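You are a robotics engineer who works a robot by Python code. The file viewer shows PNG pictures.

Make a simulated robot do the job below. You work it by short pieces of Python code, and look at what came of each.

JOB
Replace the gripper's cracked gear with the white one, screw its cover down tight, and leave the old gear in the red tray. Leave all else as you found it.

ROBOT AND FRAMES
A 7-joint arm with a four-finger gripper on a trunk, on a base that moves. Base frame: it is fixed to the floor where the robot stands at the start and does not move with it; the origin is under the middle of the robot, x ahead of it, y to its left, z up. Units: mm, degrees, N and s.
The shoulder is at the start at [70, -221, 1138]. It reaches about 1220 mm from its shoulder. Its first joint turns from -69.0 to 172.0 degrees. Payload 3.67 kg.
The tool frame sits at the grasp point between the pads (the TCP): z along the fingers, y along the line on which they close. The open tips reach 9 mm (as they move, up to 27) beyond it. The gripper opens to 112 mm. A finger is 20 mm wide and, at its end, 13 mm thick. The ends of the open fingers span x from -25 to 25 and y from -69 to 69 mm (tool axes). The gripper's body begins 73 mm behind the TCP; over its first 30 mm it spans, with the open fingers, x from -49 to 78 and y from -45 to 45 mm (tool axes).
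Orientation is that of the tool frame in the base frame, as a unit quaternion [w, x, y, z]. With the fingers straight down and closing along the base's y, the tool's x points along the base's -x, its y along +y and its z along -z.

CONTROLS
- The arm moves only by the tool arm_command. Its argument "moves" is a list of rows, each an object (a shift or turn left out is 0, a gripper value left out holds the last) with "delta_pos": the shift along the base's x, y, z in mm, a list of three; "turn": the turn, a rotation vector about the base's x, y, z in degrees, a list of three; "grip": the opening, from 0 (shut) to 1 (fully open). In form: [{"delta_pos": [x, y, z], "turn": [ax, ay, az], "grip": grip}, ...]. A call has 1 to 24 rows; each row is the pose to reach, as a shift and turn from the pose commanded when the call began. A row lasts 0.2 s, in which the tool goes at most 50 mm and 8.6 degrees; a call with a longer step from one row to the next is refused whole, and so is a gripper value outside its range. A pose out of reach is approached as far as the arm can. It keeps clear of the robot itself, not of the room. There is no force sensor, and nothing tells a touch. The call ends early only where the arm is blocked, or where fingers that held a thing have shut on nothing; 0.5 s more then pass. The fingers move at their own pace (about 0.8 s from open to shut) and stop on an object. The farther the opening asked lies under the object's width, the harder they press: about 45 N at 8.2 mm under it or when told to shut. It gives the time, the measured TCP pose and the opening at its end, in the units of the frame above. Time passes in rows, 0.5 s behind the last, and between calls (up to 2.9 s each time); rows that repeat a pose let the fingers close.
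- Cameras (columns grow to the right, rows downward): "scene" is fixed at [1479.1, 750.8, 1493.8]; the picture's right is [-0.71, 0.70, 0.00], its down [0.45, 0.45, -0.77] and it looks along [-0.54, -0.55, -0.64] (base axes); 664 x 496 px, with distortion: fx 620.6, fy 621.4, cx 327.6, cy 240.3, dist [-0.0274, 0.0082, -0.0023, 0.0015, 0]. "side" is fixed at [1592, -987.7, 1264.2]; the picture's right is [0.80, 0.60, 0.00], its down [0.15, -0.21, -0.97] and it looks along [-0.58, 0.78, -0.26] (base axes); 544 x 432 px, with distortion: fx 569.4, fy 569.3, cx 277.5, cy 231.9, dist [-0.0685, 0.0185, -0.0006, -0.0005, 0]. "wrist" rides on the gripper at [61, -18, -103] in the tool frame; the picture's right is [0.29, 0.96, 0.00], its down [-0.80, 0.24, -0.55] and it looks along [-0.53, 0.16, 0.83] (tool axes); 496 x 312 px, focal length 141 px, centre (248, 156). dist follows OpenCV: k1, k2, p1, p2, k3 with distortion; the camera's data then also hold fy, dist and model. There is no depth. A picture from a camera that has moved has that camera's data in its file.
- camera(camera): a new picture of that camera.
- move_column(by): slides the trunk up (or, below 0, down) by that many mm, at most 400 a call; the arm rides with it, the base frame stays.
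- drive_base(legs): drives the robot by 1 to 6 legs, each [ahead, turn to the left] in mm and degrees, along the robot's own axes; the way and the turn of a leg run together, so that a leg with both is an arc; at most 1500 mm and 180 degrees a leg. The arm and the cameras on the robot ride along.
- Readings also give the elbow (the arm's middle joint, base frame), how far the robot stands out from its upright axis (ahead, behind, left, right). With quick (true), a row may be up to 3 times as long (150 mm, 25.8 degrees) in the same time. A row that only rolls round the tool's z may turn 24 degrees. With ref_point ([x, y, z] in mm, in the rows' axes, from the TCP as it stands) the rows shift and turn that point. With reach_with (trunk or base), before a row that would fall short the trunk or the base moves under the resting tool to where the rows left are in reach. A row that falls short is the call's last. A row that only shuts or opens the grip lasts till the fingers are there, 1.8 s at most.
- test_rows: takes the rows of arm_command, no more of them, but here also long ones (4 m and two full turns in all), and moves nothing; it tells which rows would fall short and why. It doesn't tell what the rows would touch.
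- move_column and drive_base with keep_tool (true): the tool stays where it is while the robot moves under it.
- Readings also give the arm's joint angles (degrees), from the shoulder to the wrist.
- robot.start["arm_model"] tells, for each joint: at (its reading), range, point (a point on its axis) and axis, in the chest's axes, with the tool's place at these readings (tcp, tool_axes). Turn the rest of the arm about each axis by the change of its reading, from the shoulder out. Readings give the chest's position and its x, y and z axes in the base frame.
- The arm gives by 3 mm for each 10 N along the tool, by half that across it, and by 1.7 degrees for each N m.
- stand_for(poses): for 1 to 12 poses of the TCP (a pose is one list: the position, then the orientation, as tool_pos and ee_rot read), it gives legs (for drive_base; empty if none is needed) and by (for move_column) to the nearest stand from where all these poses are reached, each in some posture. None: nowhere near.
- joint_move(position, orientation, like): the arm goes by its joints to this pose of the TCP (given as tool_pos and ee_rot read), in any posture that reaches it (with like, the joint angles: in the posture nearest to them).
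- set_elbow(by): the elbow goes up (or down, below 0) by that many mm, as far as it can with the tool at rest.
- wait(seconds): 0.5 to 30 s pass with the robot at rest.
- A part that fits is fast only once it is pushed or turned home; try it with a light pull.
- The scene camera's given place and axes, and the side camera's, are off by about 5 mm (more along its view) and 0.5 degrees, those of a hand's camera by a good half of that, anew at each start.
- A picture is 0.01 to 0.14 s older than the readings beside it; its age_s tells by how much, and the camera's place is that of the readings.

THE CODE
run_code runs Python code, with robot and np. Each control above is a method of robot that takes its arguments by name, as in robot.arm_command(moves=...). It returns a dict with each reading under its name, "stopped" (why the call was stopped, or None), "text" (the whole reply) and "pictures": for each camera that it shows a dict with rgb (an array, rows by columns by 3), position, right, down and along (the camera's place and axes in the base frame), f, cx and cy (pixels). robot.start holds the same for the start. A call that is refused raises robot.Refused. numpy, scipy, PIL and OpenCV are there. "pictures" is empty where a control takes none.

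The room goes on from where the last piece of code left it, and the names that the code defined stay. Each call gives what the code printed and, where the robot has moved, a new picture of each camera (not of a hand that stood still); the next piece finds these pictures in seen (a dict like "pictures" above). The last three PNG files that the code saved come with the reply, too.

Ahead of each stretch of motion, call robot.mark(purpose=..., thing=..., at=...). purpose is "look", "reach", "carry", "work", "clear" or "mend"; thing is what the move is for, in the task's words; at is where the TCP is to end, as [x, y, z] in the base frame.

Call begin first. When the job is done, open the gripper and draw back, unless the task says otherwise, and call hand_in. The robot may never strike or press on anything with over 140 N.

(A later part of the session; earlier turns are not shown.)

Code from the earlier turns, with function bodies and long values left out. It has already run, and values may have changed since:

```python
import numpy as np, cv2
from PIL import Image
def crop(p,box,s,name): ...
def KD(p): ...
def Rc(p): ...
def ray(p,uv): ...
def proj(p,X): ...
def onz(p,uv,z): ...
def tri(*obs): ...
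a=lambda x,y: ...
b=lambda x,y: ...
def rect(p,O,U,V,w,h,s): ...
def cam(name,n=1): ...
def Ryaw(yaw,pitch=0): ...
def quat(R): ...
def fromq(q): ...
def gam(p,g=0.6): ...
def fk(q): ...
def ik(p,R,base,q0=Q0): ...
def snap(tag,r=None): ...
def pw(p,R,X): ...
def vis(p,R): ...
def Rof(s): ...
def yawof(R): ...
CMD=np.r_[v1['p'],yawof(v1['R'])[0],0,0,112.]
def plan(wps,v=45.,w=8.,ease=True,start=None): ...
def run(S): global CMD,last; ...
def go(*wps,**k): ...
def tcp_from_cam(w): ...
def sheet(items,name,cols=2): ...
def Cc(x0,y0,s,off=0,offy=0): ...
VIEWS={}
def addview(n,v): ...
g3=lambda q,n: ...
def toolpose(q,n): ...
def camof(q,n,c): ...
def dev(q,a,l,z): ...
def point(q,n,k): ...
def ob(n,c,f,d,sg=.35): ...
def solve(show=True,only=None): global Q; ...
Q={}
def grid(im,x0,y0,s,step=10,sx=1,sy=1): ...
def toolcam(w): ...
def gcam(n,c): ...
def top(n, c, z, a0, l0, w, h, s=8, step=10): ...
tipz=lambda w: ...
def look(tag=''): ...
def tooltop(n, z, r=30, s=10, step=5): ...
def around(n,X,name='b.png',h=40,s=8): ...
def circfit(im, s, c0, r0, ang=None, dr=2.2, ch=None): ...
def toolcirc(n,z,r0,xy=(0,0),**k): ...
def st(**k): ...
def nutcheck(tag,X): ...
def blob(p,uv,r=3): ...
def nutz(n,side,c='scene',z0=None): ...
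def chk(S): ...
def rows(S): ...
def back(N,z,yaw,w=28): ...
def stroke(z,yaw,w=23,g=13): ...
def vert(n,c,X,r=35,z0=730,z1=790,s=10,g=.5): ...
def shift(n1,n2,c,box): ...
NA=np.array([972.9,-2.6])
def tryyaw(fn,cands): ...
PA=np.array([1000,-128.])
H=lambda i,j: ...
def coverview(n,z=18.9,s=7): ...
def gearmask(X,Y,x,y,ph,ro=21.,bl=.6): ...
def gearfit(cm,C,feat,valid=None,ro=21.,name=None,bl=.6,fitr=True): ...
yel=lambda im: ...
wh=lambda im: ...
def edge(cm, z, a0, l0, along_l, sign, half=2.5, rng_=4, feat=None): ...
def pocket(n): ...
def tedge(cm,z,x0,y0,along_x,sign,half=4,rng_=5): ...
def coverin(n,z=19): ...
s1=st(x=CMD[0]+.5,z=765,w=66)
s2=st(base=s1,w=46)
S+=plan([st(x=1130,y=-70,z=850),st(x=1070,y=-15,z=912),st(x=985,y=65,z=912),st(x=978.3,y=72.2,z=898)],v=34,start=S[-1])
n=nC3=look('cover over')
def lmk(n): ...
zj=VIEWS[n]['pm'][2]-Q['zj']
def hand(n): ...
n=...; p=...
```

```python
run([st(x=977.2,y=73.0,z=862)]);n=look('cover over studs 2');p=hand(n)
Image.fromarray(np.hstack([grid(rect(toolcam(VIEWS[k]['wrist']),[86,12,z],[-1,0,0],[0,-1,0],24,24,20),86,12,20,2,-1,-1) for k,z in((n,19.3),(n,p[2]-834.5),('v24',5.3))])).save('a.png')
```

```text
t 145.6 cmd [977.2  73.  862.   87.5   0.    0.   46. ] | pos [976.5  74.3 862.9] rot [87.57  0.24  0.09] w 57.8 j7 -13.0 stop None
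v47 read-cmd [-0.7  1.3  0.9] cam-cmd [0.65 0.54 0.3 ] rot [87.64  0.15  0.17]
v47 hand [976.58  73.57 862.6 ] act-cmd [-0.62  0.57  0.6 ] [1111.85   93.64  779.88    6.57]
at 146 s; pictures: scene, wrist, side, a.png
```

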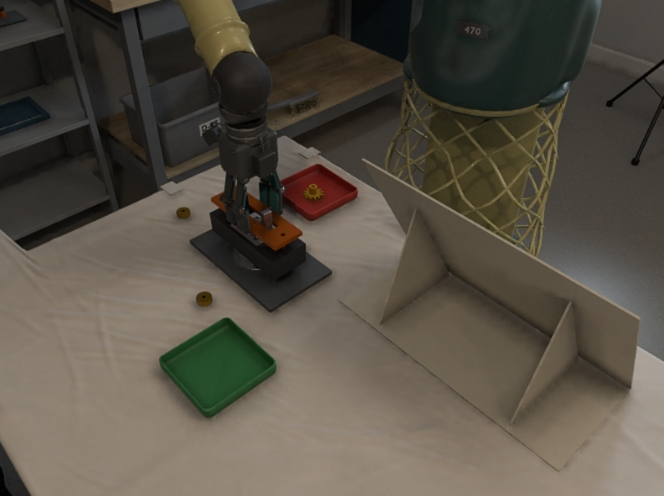

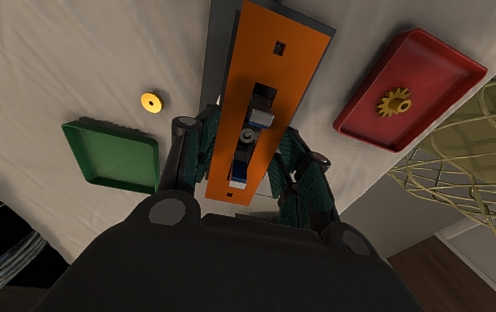

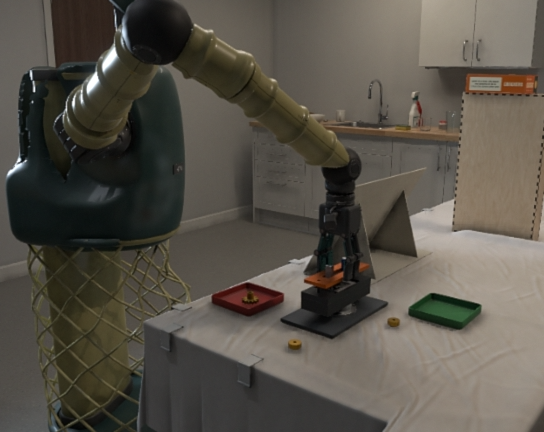

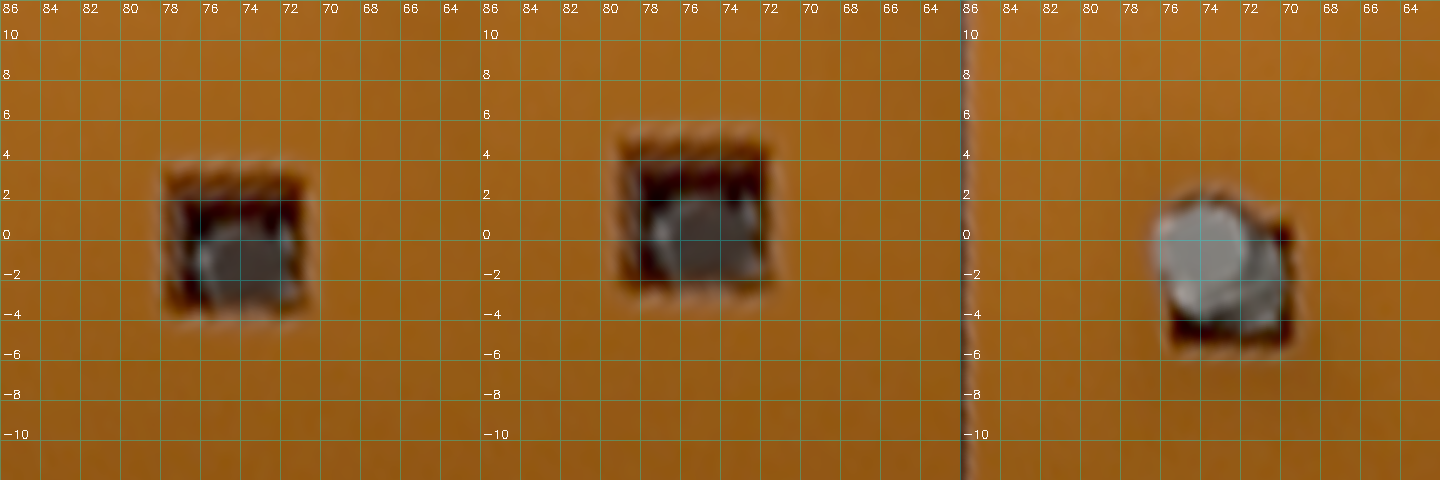

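```python
robot.mark(purpose="work",thing="the gripper's cover",at=[976.5,73.3,839.5])
run([st(y=72.9,z=z) for z in(859.5,857,854.5,852.5)]);n=look('cover on studs');p=hand(n);e=coverin(n)
if p[2]<854.8 and abs(e[1]+89)<1.5:
    run([st(z=z) for z in(849,845,841.5,839,837)]);n=look('cover seated');p=hand(n);e=coverin(n)
    print('vs first grip (px, side):',shift('v24',n,'side',(322,215,360,245)))
Image.fromarray(np.vstack([coverview(n),coverview('v24')])).save('a.png');around(n,[977,73,830],h=56,s=6)
```

```text
t 146.7 cmd [977.2  72.9 852.5  87.5   0.    0.   46. ] | pos [975.9  74.7 853.8] rot [87.57  0.08  0.08] w 57.8 j7 -12.7 stop None
v48 read-cmd [-1.3  1.8  1.3] cam-cmd [-0.41  0.85  1.19] rot [87.62  0.12  0.2 ]
v48 hand [975.84  73.14 853.75] act-cmd [-1.36  0.24  1.25] [1111.85   94.21  779.66    7.54]
v48 [ 89.35 -89.    28.9  -29.35  28.1  -28.4 ] near y -0.23 far y -0.15 len 178.35
t 148.0 cmd [977.2  72.9 837.   87.5   0.    0.   46. ] | pos [976.9  73.8 840.2] rot [87.73  0.16  0.17] w 57.8 j7 -12.4 stop None
v49 read-cmd [-0.3  0.9  3.2] cam-cmd [-0.14  1.25  3.1 ] rot [87.71  0.11  0.21]
v49 hand [976.9   73.5  840.15] act-cmd [-0.3   0.6   3.15] [1111.42   93.72  779.24    6.75]
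v49 [ 89.4  -89.05  29.2  -29.45  28.6  -28.2 ] near y -0.13 far y 0.20 len 178.45
vs first grip (px, side): [0.48 0.15]
scene origin 198 164
side origin 281 221
at 148 s; pictures: scene, wrist, side, a.png, b.png
```

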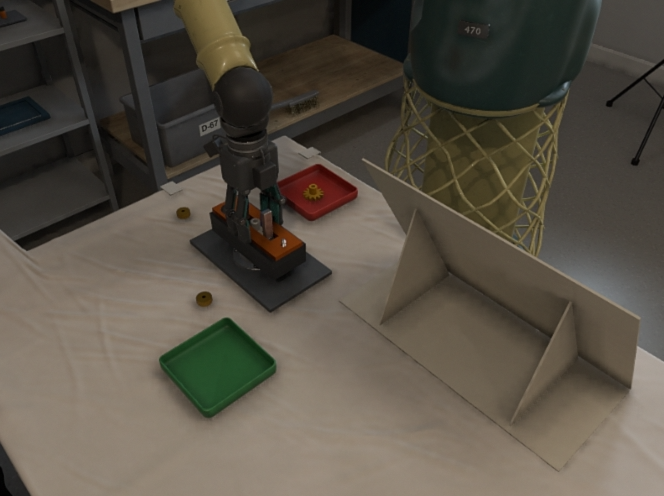

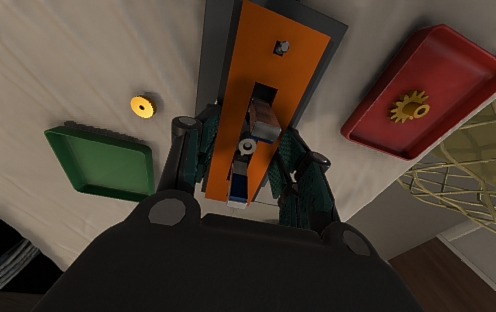

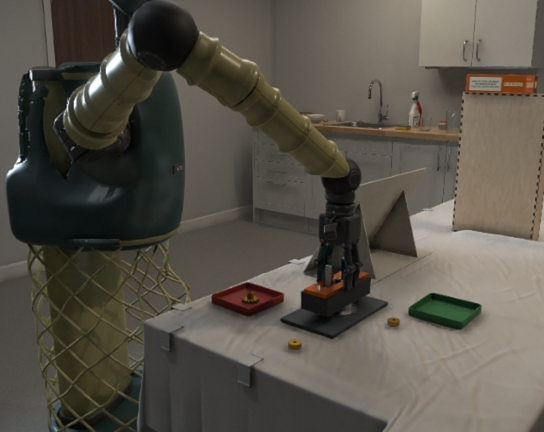

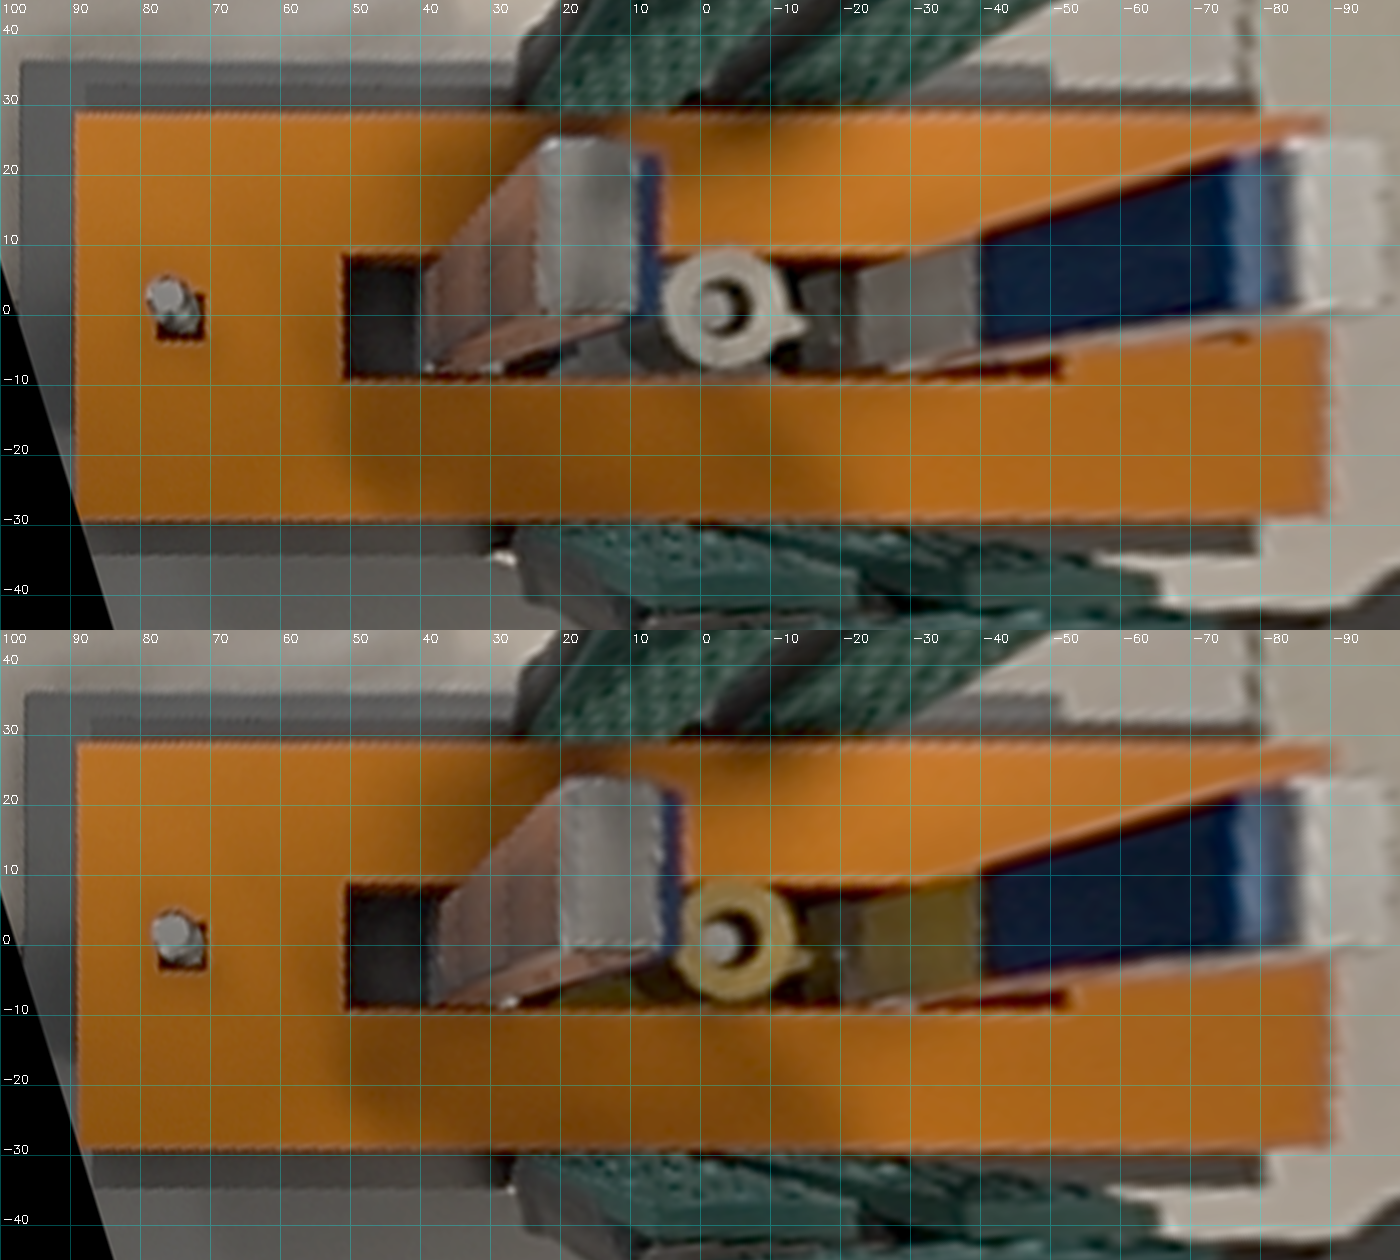

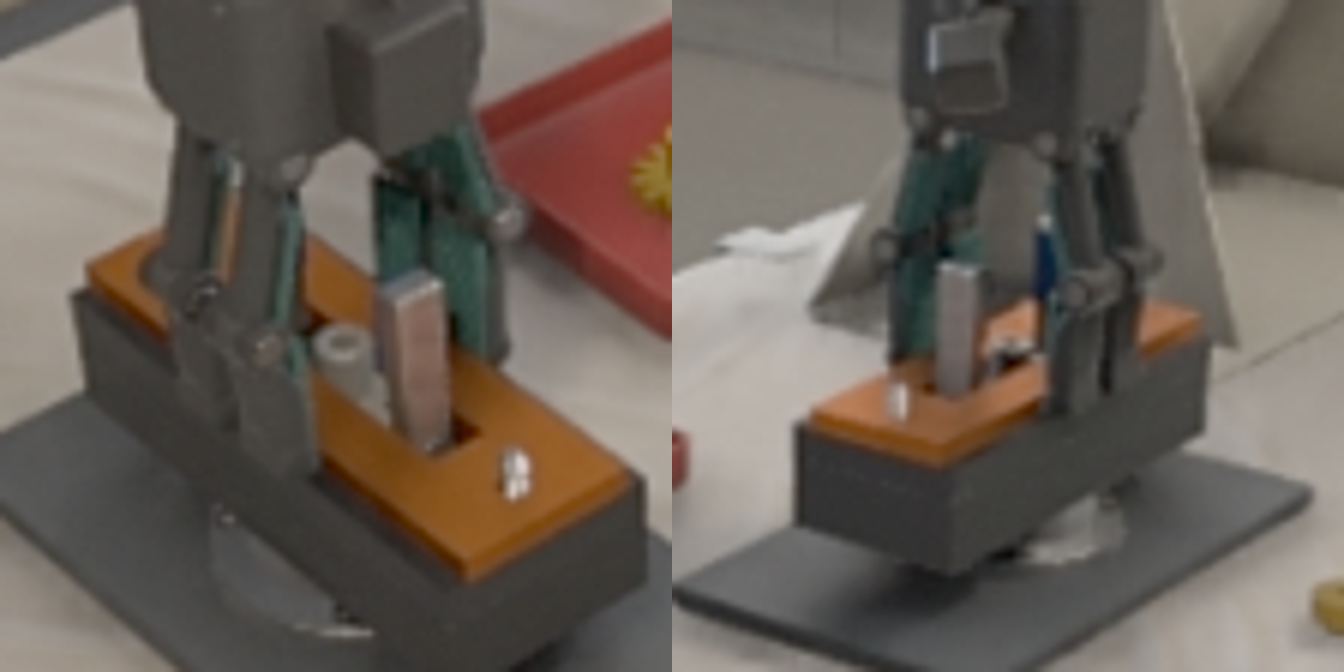

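```python
robot.mark(purpose="clear",thing="the gripper's cover",at=[977,73,895])
s0=st(z=839.3);s1=st(base=s0,w=70)
run([s0,s1,st(base=s1,z=850),st(base=s1,z=872),st(base=s1,z=897)])
n=look('cover on')
robot.mark(purpose="reach",thing="right thumb nut of the cover",at=[999.4,-126.5,773])
S=plan([st(x=982,y=20,z=920,yaw=96,w=60),st(x=993,y=-95,z=895,yaw=115,w=48),st(x=1000,y=-127,z=830,yaw=130,w=40),st(x=1000,y=-127.7,z=786,yaw=132,w=38)],v=35,w=8.4,ease=False)
S+=[st(base=S[-1],z=777),st(base=S[-1],z=772.3)]
assert chk(S);run(S);n=nutcheck('at parked A',[*PA,765])
```

```text
t 149.8 cmd [977.2  72.9 897.   87.5   0.    0.   70. ] | pos [976.3  74.5 899.1] rot [87.57  0.24  0.25] w 69.7 j7 -14.1 stop None
v50 read-cmd [-0.9  1.6  2.1] cam-cmd [-0.79  1.04  0.89] rot [87.61  0.26  0.22]
t 152.5 cmd [1000.  -127.7  772.3  132.     0.     0.    38. ] | pos [ 998.8 -126.3  771.7] rot [131.74   0.    -0.  ] w 38.2 j7 -69.5 stop None
v51 read-cmd [-1.2  1.4 -0.6] cam-cmd [-0.13  0.88 -0.69] rot [131.82  -0.03  -0.03]
scene origin 141 166
side origin 254 297
ring [-1.92 -0.68 13.44  0.11] hole [-1.87 -0.69  2.85  0.07]
at 152 s; pictures: scene, wrist, side, a.png, b.png
```

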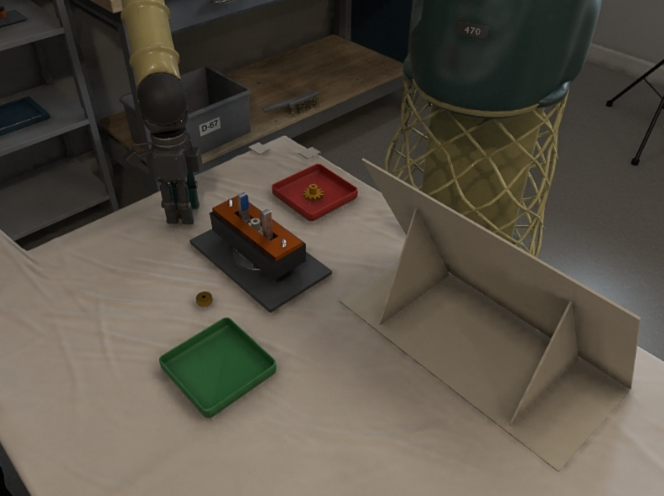

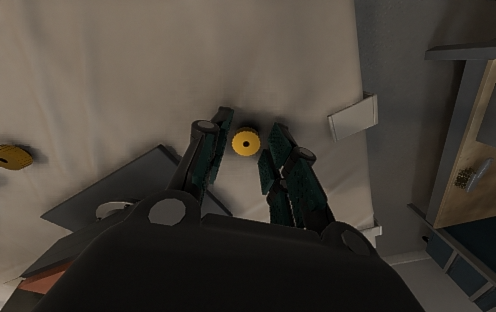

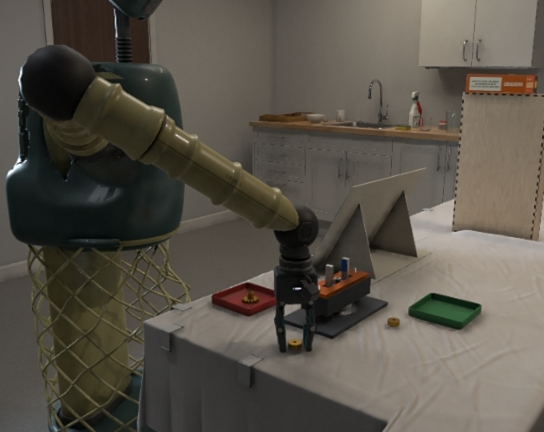

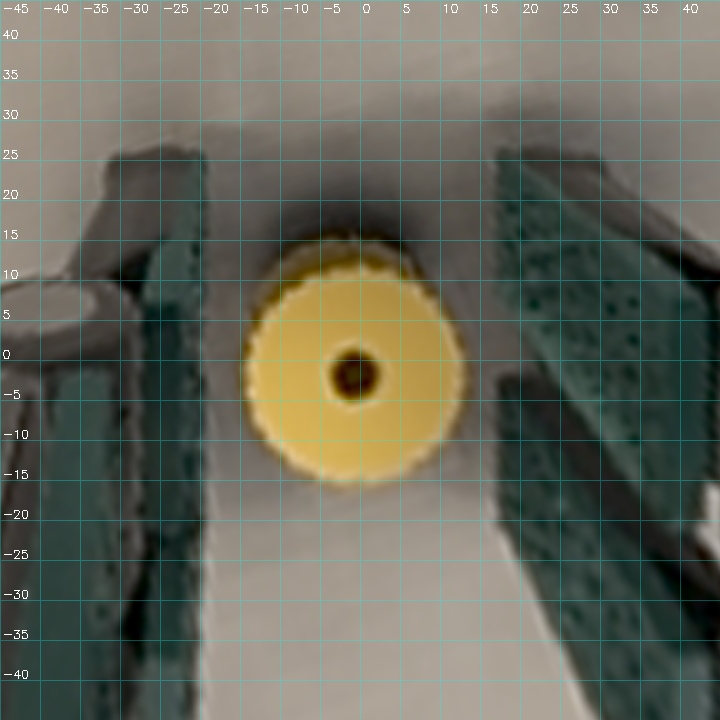

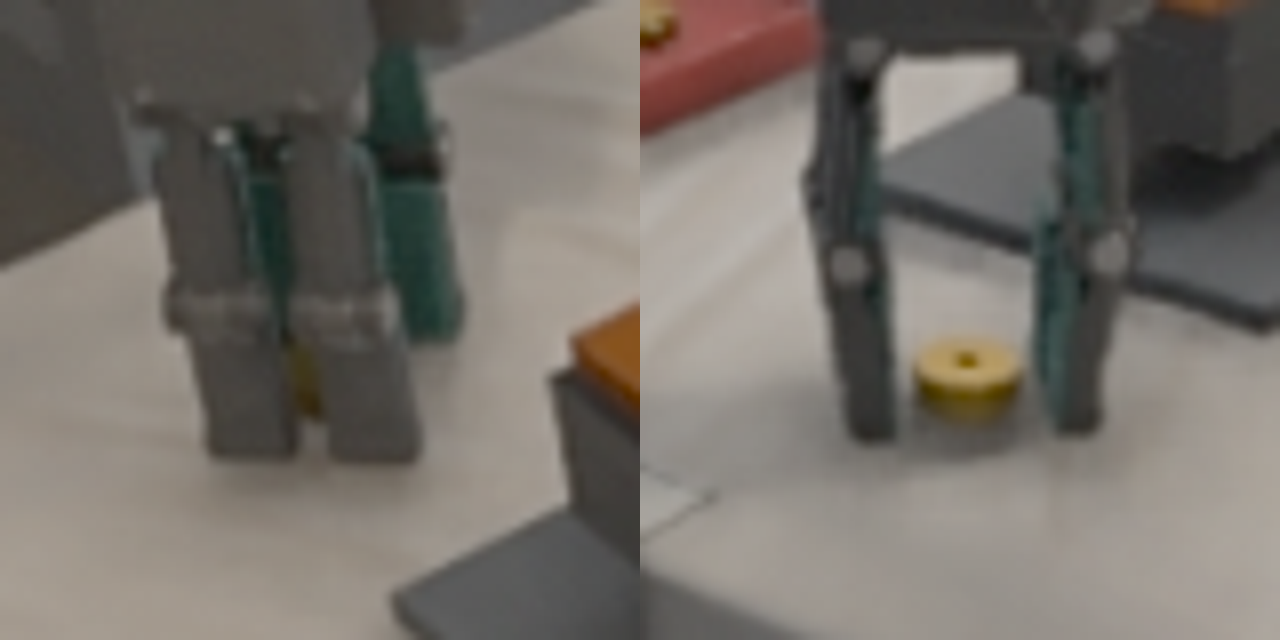

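```python
robot.mark(purpose="carry",thing="right thumb nut of the cover",at=[972.3,-1.2,860])
s1=st(x=CMD[0]+.4,y=CMD[1]+.3,z=772.6,w=32);s2=st(base=s1,w=13)
run([s1,s2]);assert 20<last['grip_width']<25
S=[st(z=782)]
S+=plan([st(x=999,y=-124,z=830,yaw=152),st(x=988,y=-75,z=888,yaw=187),st(x=975,y=-12,z=896,yaw=224),st(x=NA[0],y=NA[1],z=880,yaw=236)],v=28,w=8.4,start=S[-1],ease=False)
S+=[st(base=S[-1],z=873),st(base=S[-1],z=869.5)]
assert chk(S);run(S);n=nA5=nutcheck('A over stud',[*NA,850])
Image.fromarray(np.vstack([top(k,'wrist',Q['zc'],-45,-105,150,100,7) for k in('v20',n)])).save('c.png')
```

```text
t 153.7 cmd [1000.4 -127.4  772.6  132.     0.     0.    13. ] | pos [ 998.7 -125.6  772.4] rot [131.84   0.1    0.05] w 21.6 j7 -69.6 stop None
t 157.2 cmd [972.9  -2.6 869.5 236.    0.    0.   13. ] | pos [972.3  -1.5 869.6] rot [-124.21    0.05    0.1 ] w 21.6 j7 -163.0 stop None
v52 read-cmd [-0.6  1.1  0.1] cam-cmd [-2.36  2.19 -0.09] rot [-124.22    0.09    0.07]
scene origin 188 151
side origin 278 237
ring [-0.51 -3.14 11.85  0.7 ] hole [-1.31  0.03  3.19  0.12]
at 157 s; pictures: scene, wrist, side, a.png, b.png, c.png
```

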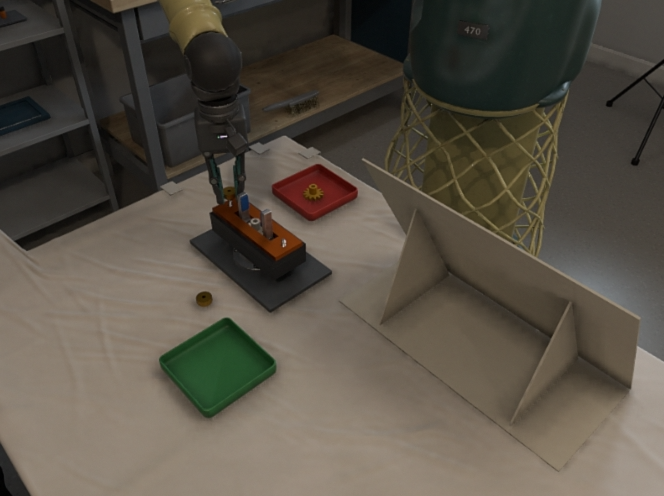

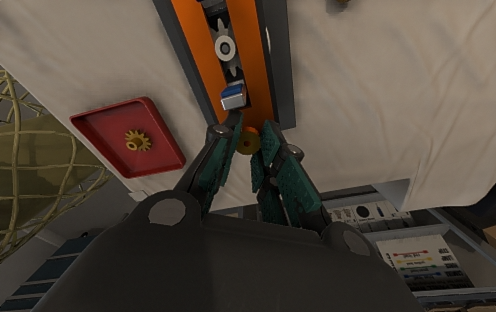

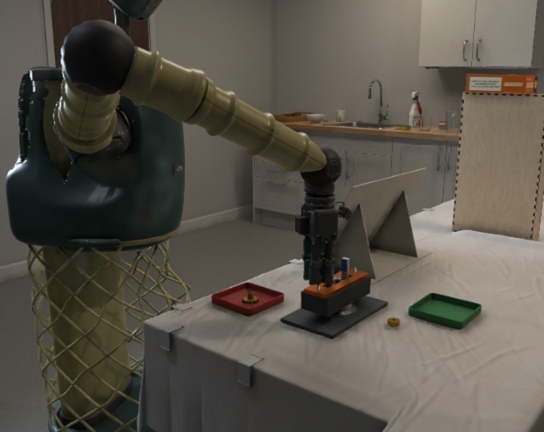

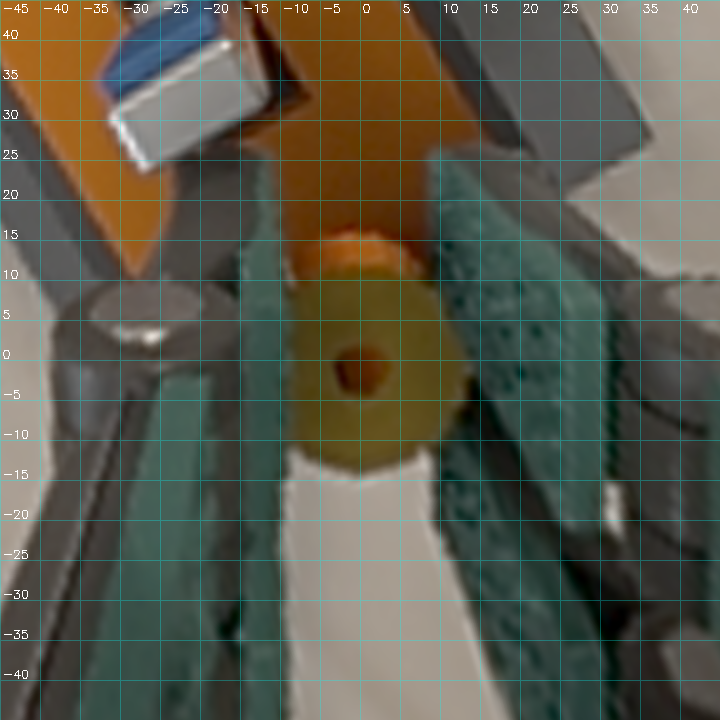

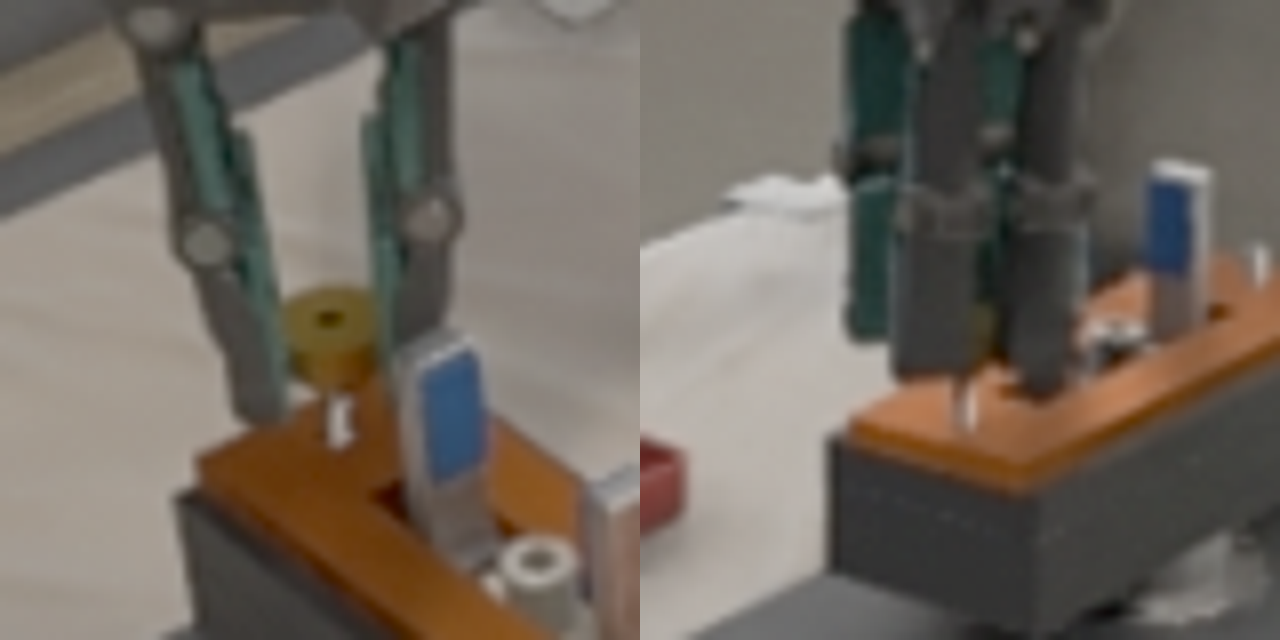

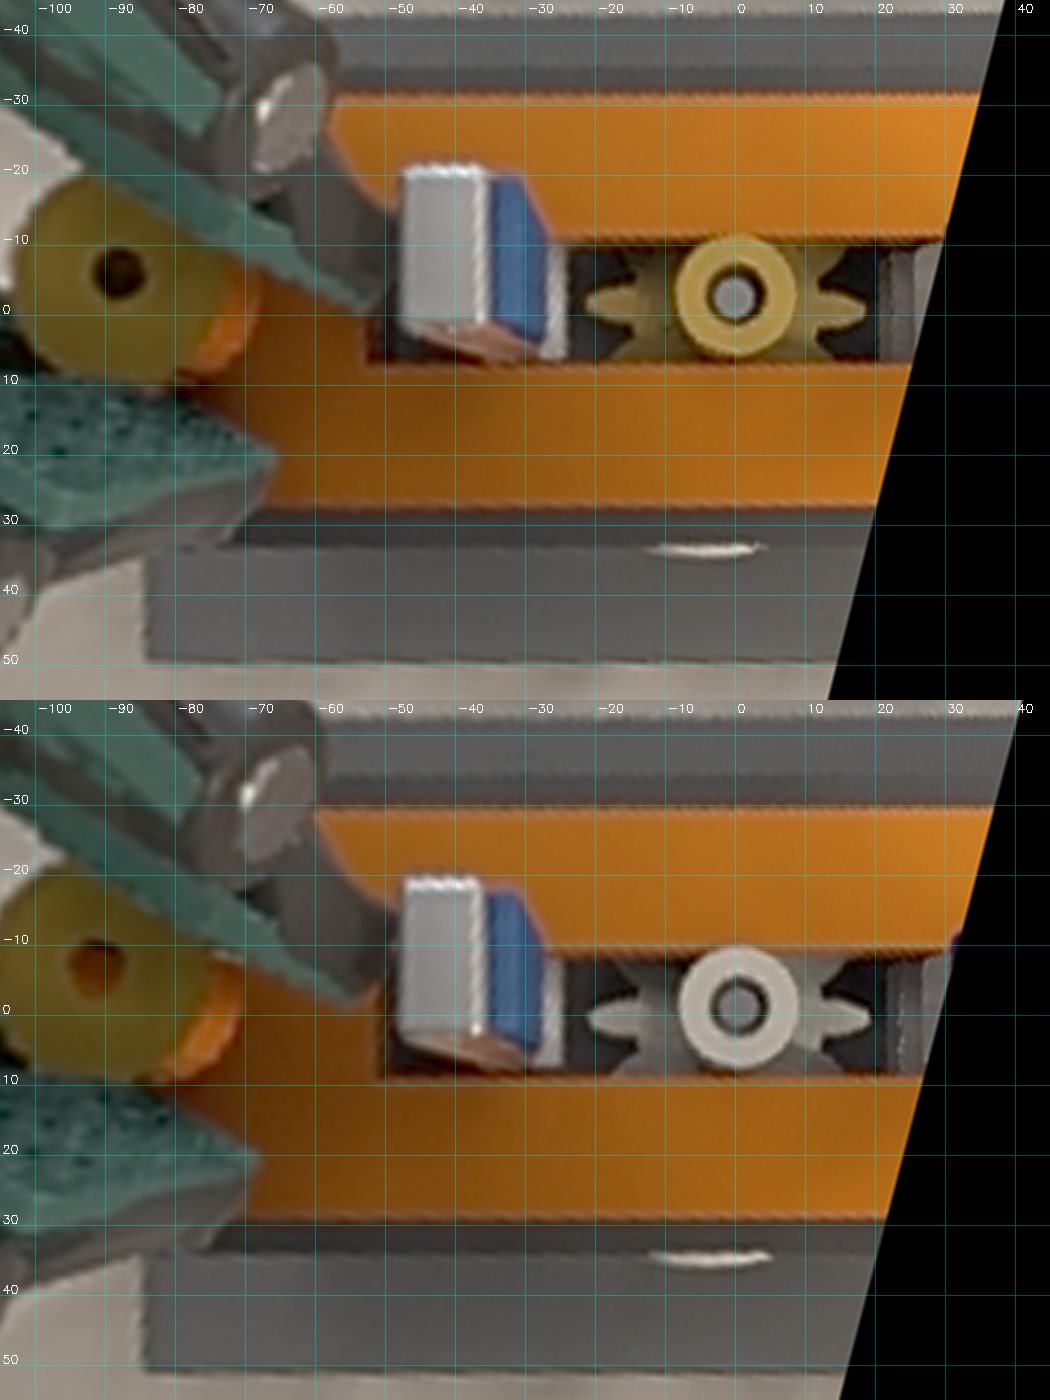

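```python
def locA(n):
    cm=gcam(n,'wrist');org=lambda im:im[...,0]-im[...,2]
    e=np.array([edge(cm,Q['zp'],68.7,-60,0,1,20,6),edge(cm,Q['zp'],-68.7,0,0,-1,15,6),edge(cm,Q['zp'],58,-118.8,1,-1,5,6),edge(cm,Q['zc'],29,-30,0,-1,15,4,org),edge(cm,Q['zc'],-29,-30,0,1,15,4,org)])
    O=dev(Q,-15,-15,Q['zh']);im=rect(cm,O,dev(Q,-14,-15,Q['zh'])-O,dev(Q,-15,-14,Q['zh'])-O,30,30,8);c,r,_=circfit(im,8,(15,15),8,dr=3,ch=(0,1,0));c=c-15
    p=toolpose(Q,n)[0];D=lambda a,l:(p-(dev(Q,a,l,0)-dev(Q,0,0,0)))[:2]
    o=(D((e[0]+e[1])/2,e[2]+118.8),D((e[3]+e[4])/2,c[1]),D(*c));print(n,'plate',o[0],'cover/hub',o[1],'hub',o[2],'z',p[2].round(1));return np.r_[np.mean(o,0),p[2]]
for k in('v18','v19','v20',nA5): locA(k)
print(dev(Q,0,-75.1,0),dev(Q,0,75.1,0))
```

```text
v18 plate [973.85  -0.09] cover/hub [973.89  -0.38] hub [973.79  -0.38] z 856.9
v19 plate [973.54  -0.84] cover/hub [973.61  -0.9 ] hub [973.45  -0.89] z 857.2
v20 plate [973.23   0.1 ] cover/hub [973.25  -0.59] hub [973.24  -0.59] z 862.6
v52 plate [972.16  -0.68] cover/hub [971.63  -0.69] hub [971.81  -0.7 ] z 869.5
[973.27  -1.3    0.  ] [979.62 148.76   0.  ]
at 157 s; pictures: none, as the robot has not moved
```

```python
RA=np.array([973.45,-.6])
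run([st(x=974.4,z=868)]);n=look('A over 2');p=locA(n);print(p[:2]-RA)
if np.linalg.norm(p[:2]-RA)<.8:
    d=(RA-p[:2])*.6;x,y=CMD[:2]+d
    run([st(x=x,y=y,z=z) for z in(866,864,862,860.5)]);n=nutcheck('A on stud',[*NA,850]);p=locA(n);print(nutz(n,-1,z0=7))
```

```text
t 157.7 cmd [974.4  -2.6 868.  236.    0.    0.   13. ] | pos [972.7  -0.9 866.6] rot [-124.21    0.15    0.05] w 21.6 j7 -163.2 stop None
v53 read-cmd [-1.7  1.7 -1.4] cam-cmd [-1.22  1.32 -0.93] rot [-124.21    0.16    0.02]
v53 plate [974.    -1.44] cover/hub [973.38  -0.83] hub [973.53  -0.83] z 866.8
[ 0.19 -0.43]
t 158.8 cmd [974.29  -2.34 860.5  236.     0.     0.    13.  ] | pos [973.   -0.1 860.5] rot [-124.21    0.05    0.1 ] w 21.6 j7 -162.9 stop None
v54 read-cmd [-1.29  2.24  0.  ] cam-cmd [-2.14  0.77 -0.73] rot [-124.26    0.09    0.04]
scene origin 188 151
side origin 278 237
ring [-1.98 -0.92 13.95  0.75] hole [-1.23 -0.03  3.07  0.09]
v54 plate [974.16  -0.05] cover/hub [973.58   0.46] hub [973.7    0.46] z 860.1
(np.float64(5.72), array([-0.51, -2.59]))
at 159 s; pictures: scene, wrist, side, a.png, b.png
```

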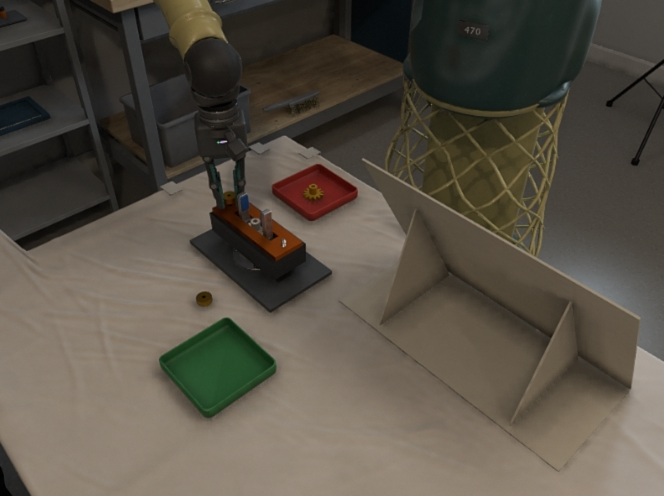

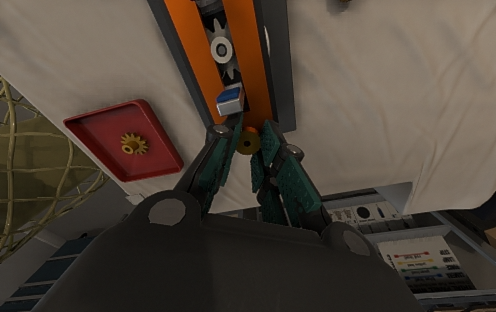

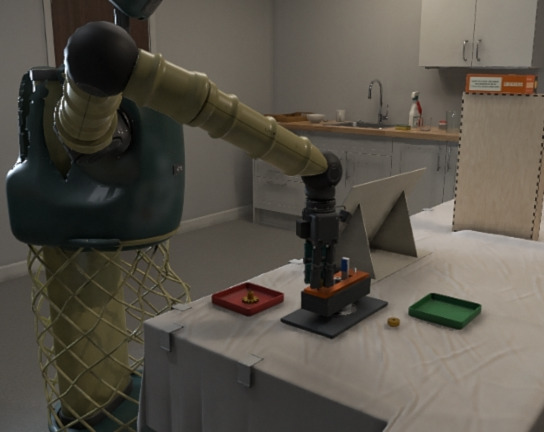

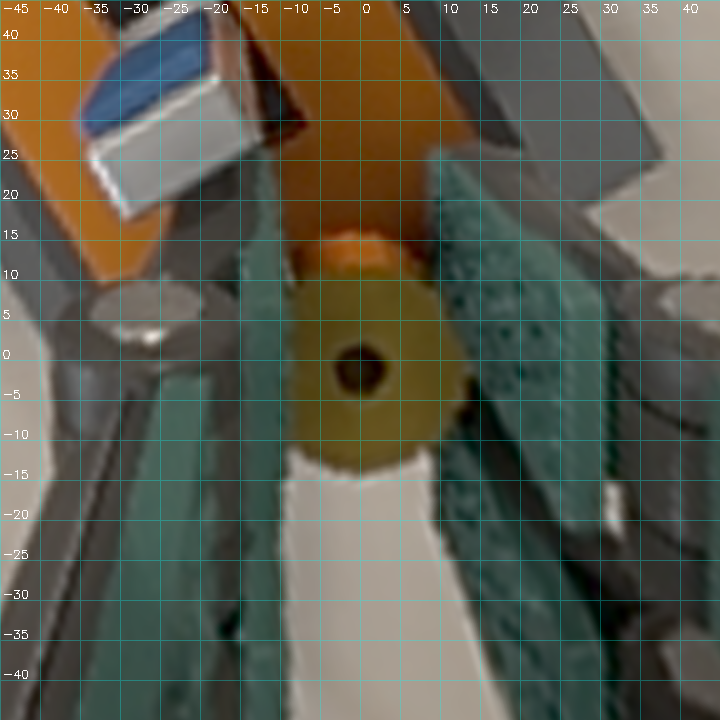

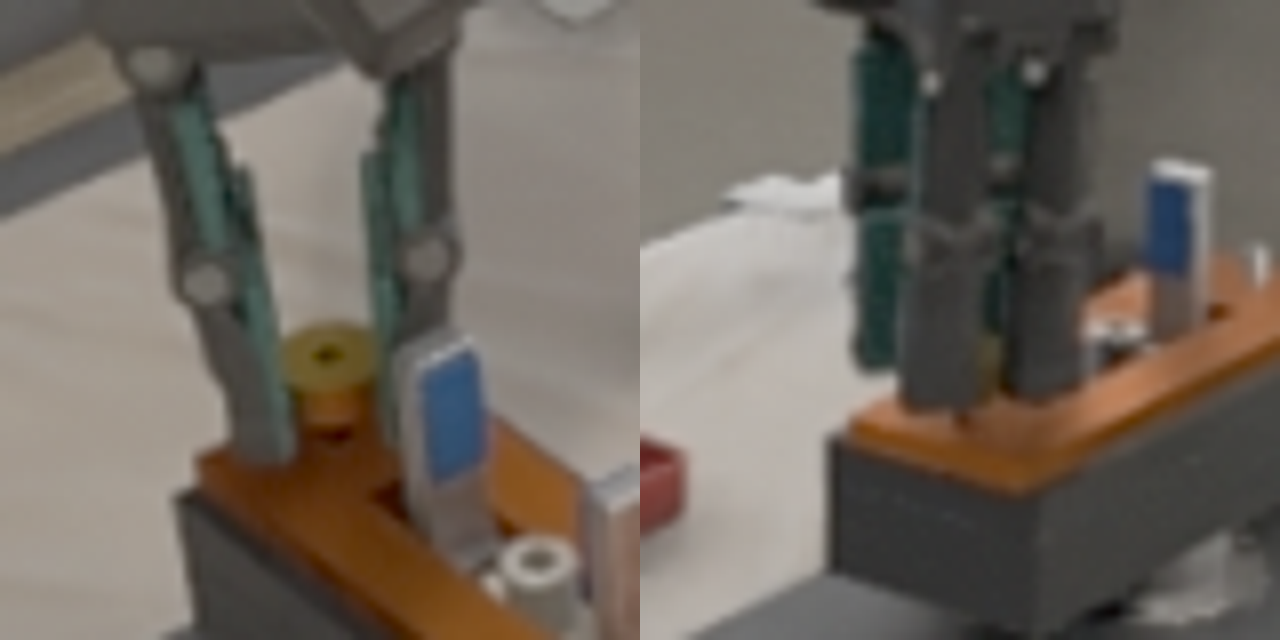

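```python
robot.mark(purpose="work",thing="right thumb nut of the cover",at=[972.5,-1.2,855])
NA=np.array([973.7,-2.8])
s0=st(x=974.0,y=-2.8,z=858.3);s1=st(base=s0,z=856.3)
S=[s0,s1]+plan([st(base=s1,x=NA[0],yaw=-130,z=855.2)],w=20,start=s1)
assert chk(S);run(S);tA=366
n=nutcheck('A in %d'%tA,[*NA,850]);print(nutz(n,-1,z0=3));locA(n)
```

```text
t 163.6 cmd [ 973.7   -2.8  855.2 -130.     0.     0.    13. ] | pos [972.4  -2.3 857.6] rot [-129.95    0.25    0.26] w 21.6 j7 163.9 stop None
v55 read-cmd [-1.3  0.5  2.4] cam-cmd [-1.1   2.5   1.42] rot [-129.94    0.19    0.25]
scene origin 187 151
side origin 278 237
ring [-0.63 -2.72 12.48  1.01] hole [-1.33 -0.03  3.07  0.08]
(np.float64(2.55), array([-0.56, -1.11]))
v55 plate [973.91  -0.41] cover/hub [973.43  -0.1 ] hub [973.53  -0.11] z 857.1
at 164 s; pictures: scene, wrist, side, a.png, b.png
```

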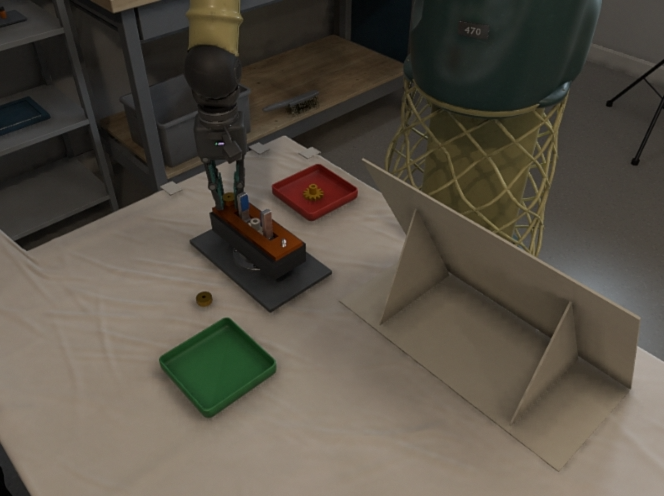

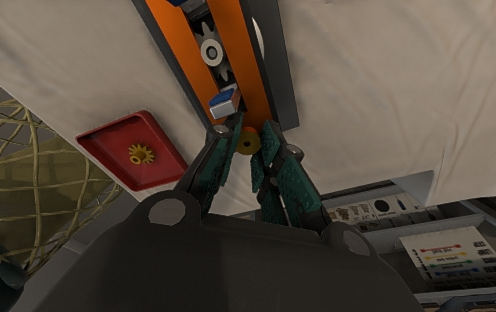

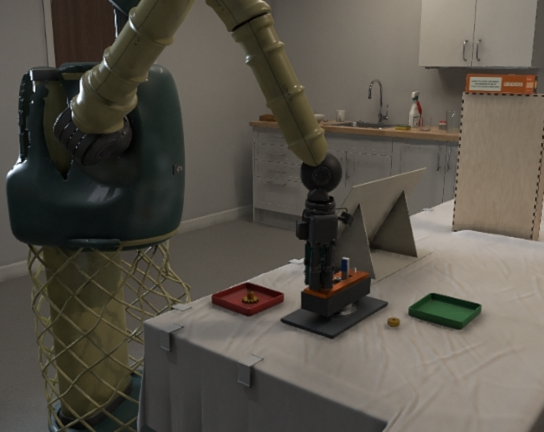

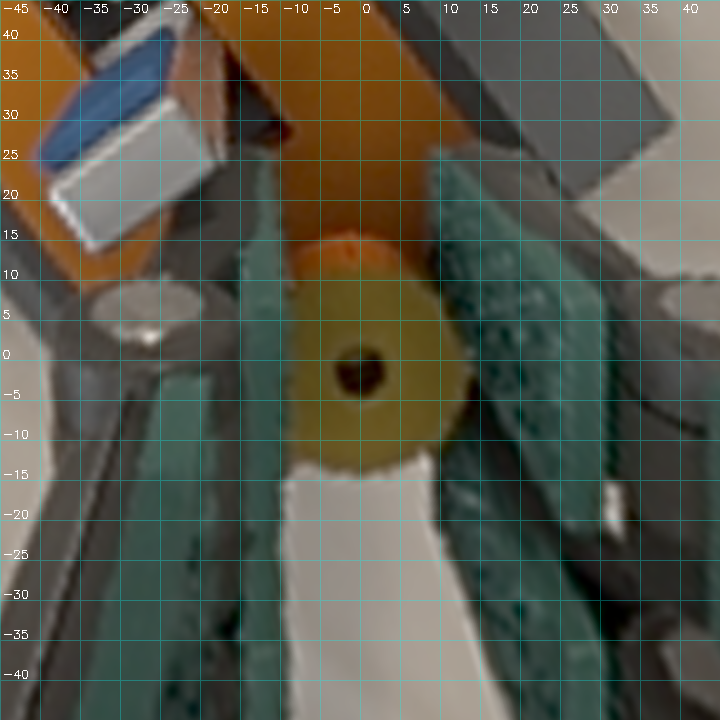

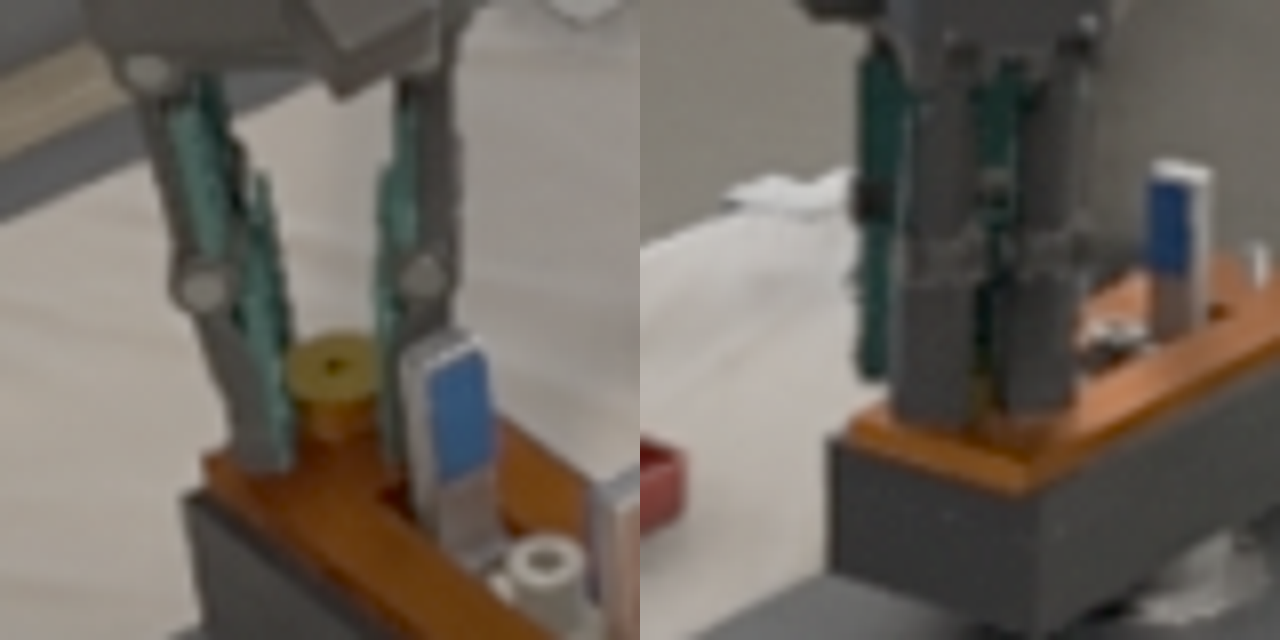

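```python
def lag(n): return (yawof(VIEWS[n]['Rm'])[0]-VIEWS[n]['cmd'][3]+180)%360-180
def devmove(n): return shift('v50',n,'scene',(262,285,300,316)),shift('v50',n,'scene',(186,232,206,256))
for k in range(2):
    z=max(854.5+4-tA/360,854.8)
    back(NA+[0,-.3],z,234,27.5);stroke(z-1.5,-130);tA+=364
    n=nutcheck('A in %d'%tA,[*NA,850]);print(tA,nutz(n,-1,z0=4-tA/360),'lag',lag(n),devmove(n))
    if lag(n)>.8: break
```

```text
t 168.0 cmd [973.7   -3.1  857.48 234.     0.     0.    27.5 ] | pos [971.9  -2.7 857.2] rot [-125.74   -0.15   -0.05] w 27.3 j7 -161.2 stop None
t 172.3 cmd [ 973.7    -3.1   855.98 -130.      0.      0.     13.  ] | pos [971.9  -1.5 855.9] rot [-130.2    -0.06    0.15] w 21.8 j7 164.5 stop None
v56 read-cmd [-1.8   1.6  -0.08] cam-cmd [-0.34  2.52 -0.04] rot [-130.18   -0.04    0.2 ]
scene origin 187 151
side origin 278 237
ring [ 0.51 -2.32 12.69  1.29] hole [-1.33 -0.06  3.21  0.1 ]
730 (np.float64(1.79), array([-0.09, -0.82])) lag -0.18237419323332915 (array([-0.05, -0.07]), array([-0.05,  0.04]))
t 176.7 cmd [973.7   -3.1  856.47 234.     0.     0.    27.5 ] | pos [972.1  -1.6 855.9] rot [-125.9    -0.05   -0.1 ] w 27.6 j7 -161.2 stop None
t 181.0 cmd [ 973.7    -3.1   854.97 -130.      0.      0.     13.  ] | pos [972.3  -1.5 856.6] rot [-130.35    0.1     0.21] w 21.9 j7 167.1 stop None
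v57 read-cmd [-1.4   1.6   1.63] cam-cmd [-0.49  2.75  0.8 ] rot [-130.38    0.12    0.15]
scene origin 187 151
side origin 278 237
ring [ 0.32 -0.39 12.18  0.96] hole [-1.5  -0.07  3.22  0.16]
1094 (np.float64(0.63), array([ 0.13, -0.31])) lag -0.37649108789057095 (array([-0.06, -0.09]), array([-0.05,  0.05]))
at 181 s; pictures: scene, wrist, side, a.png, b.png
```

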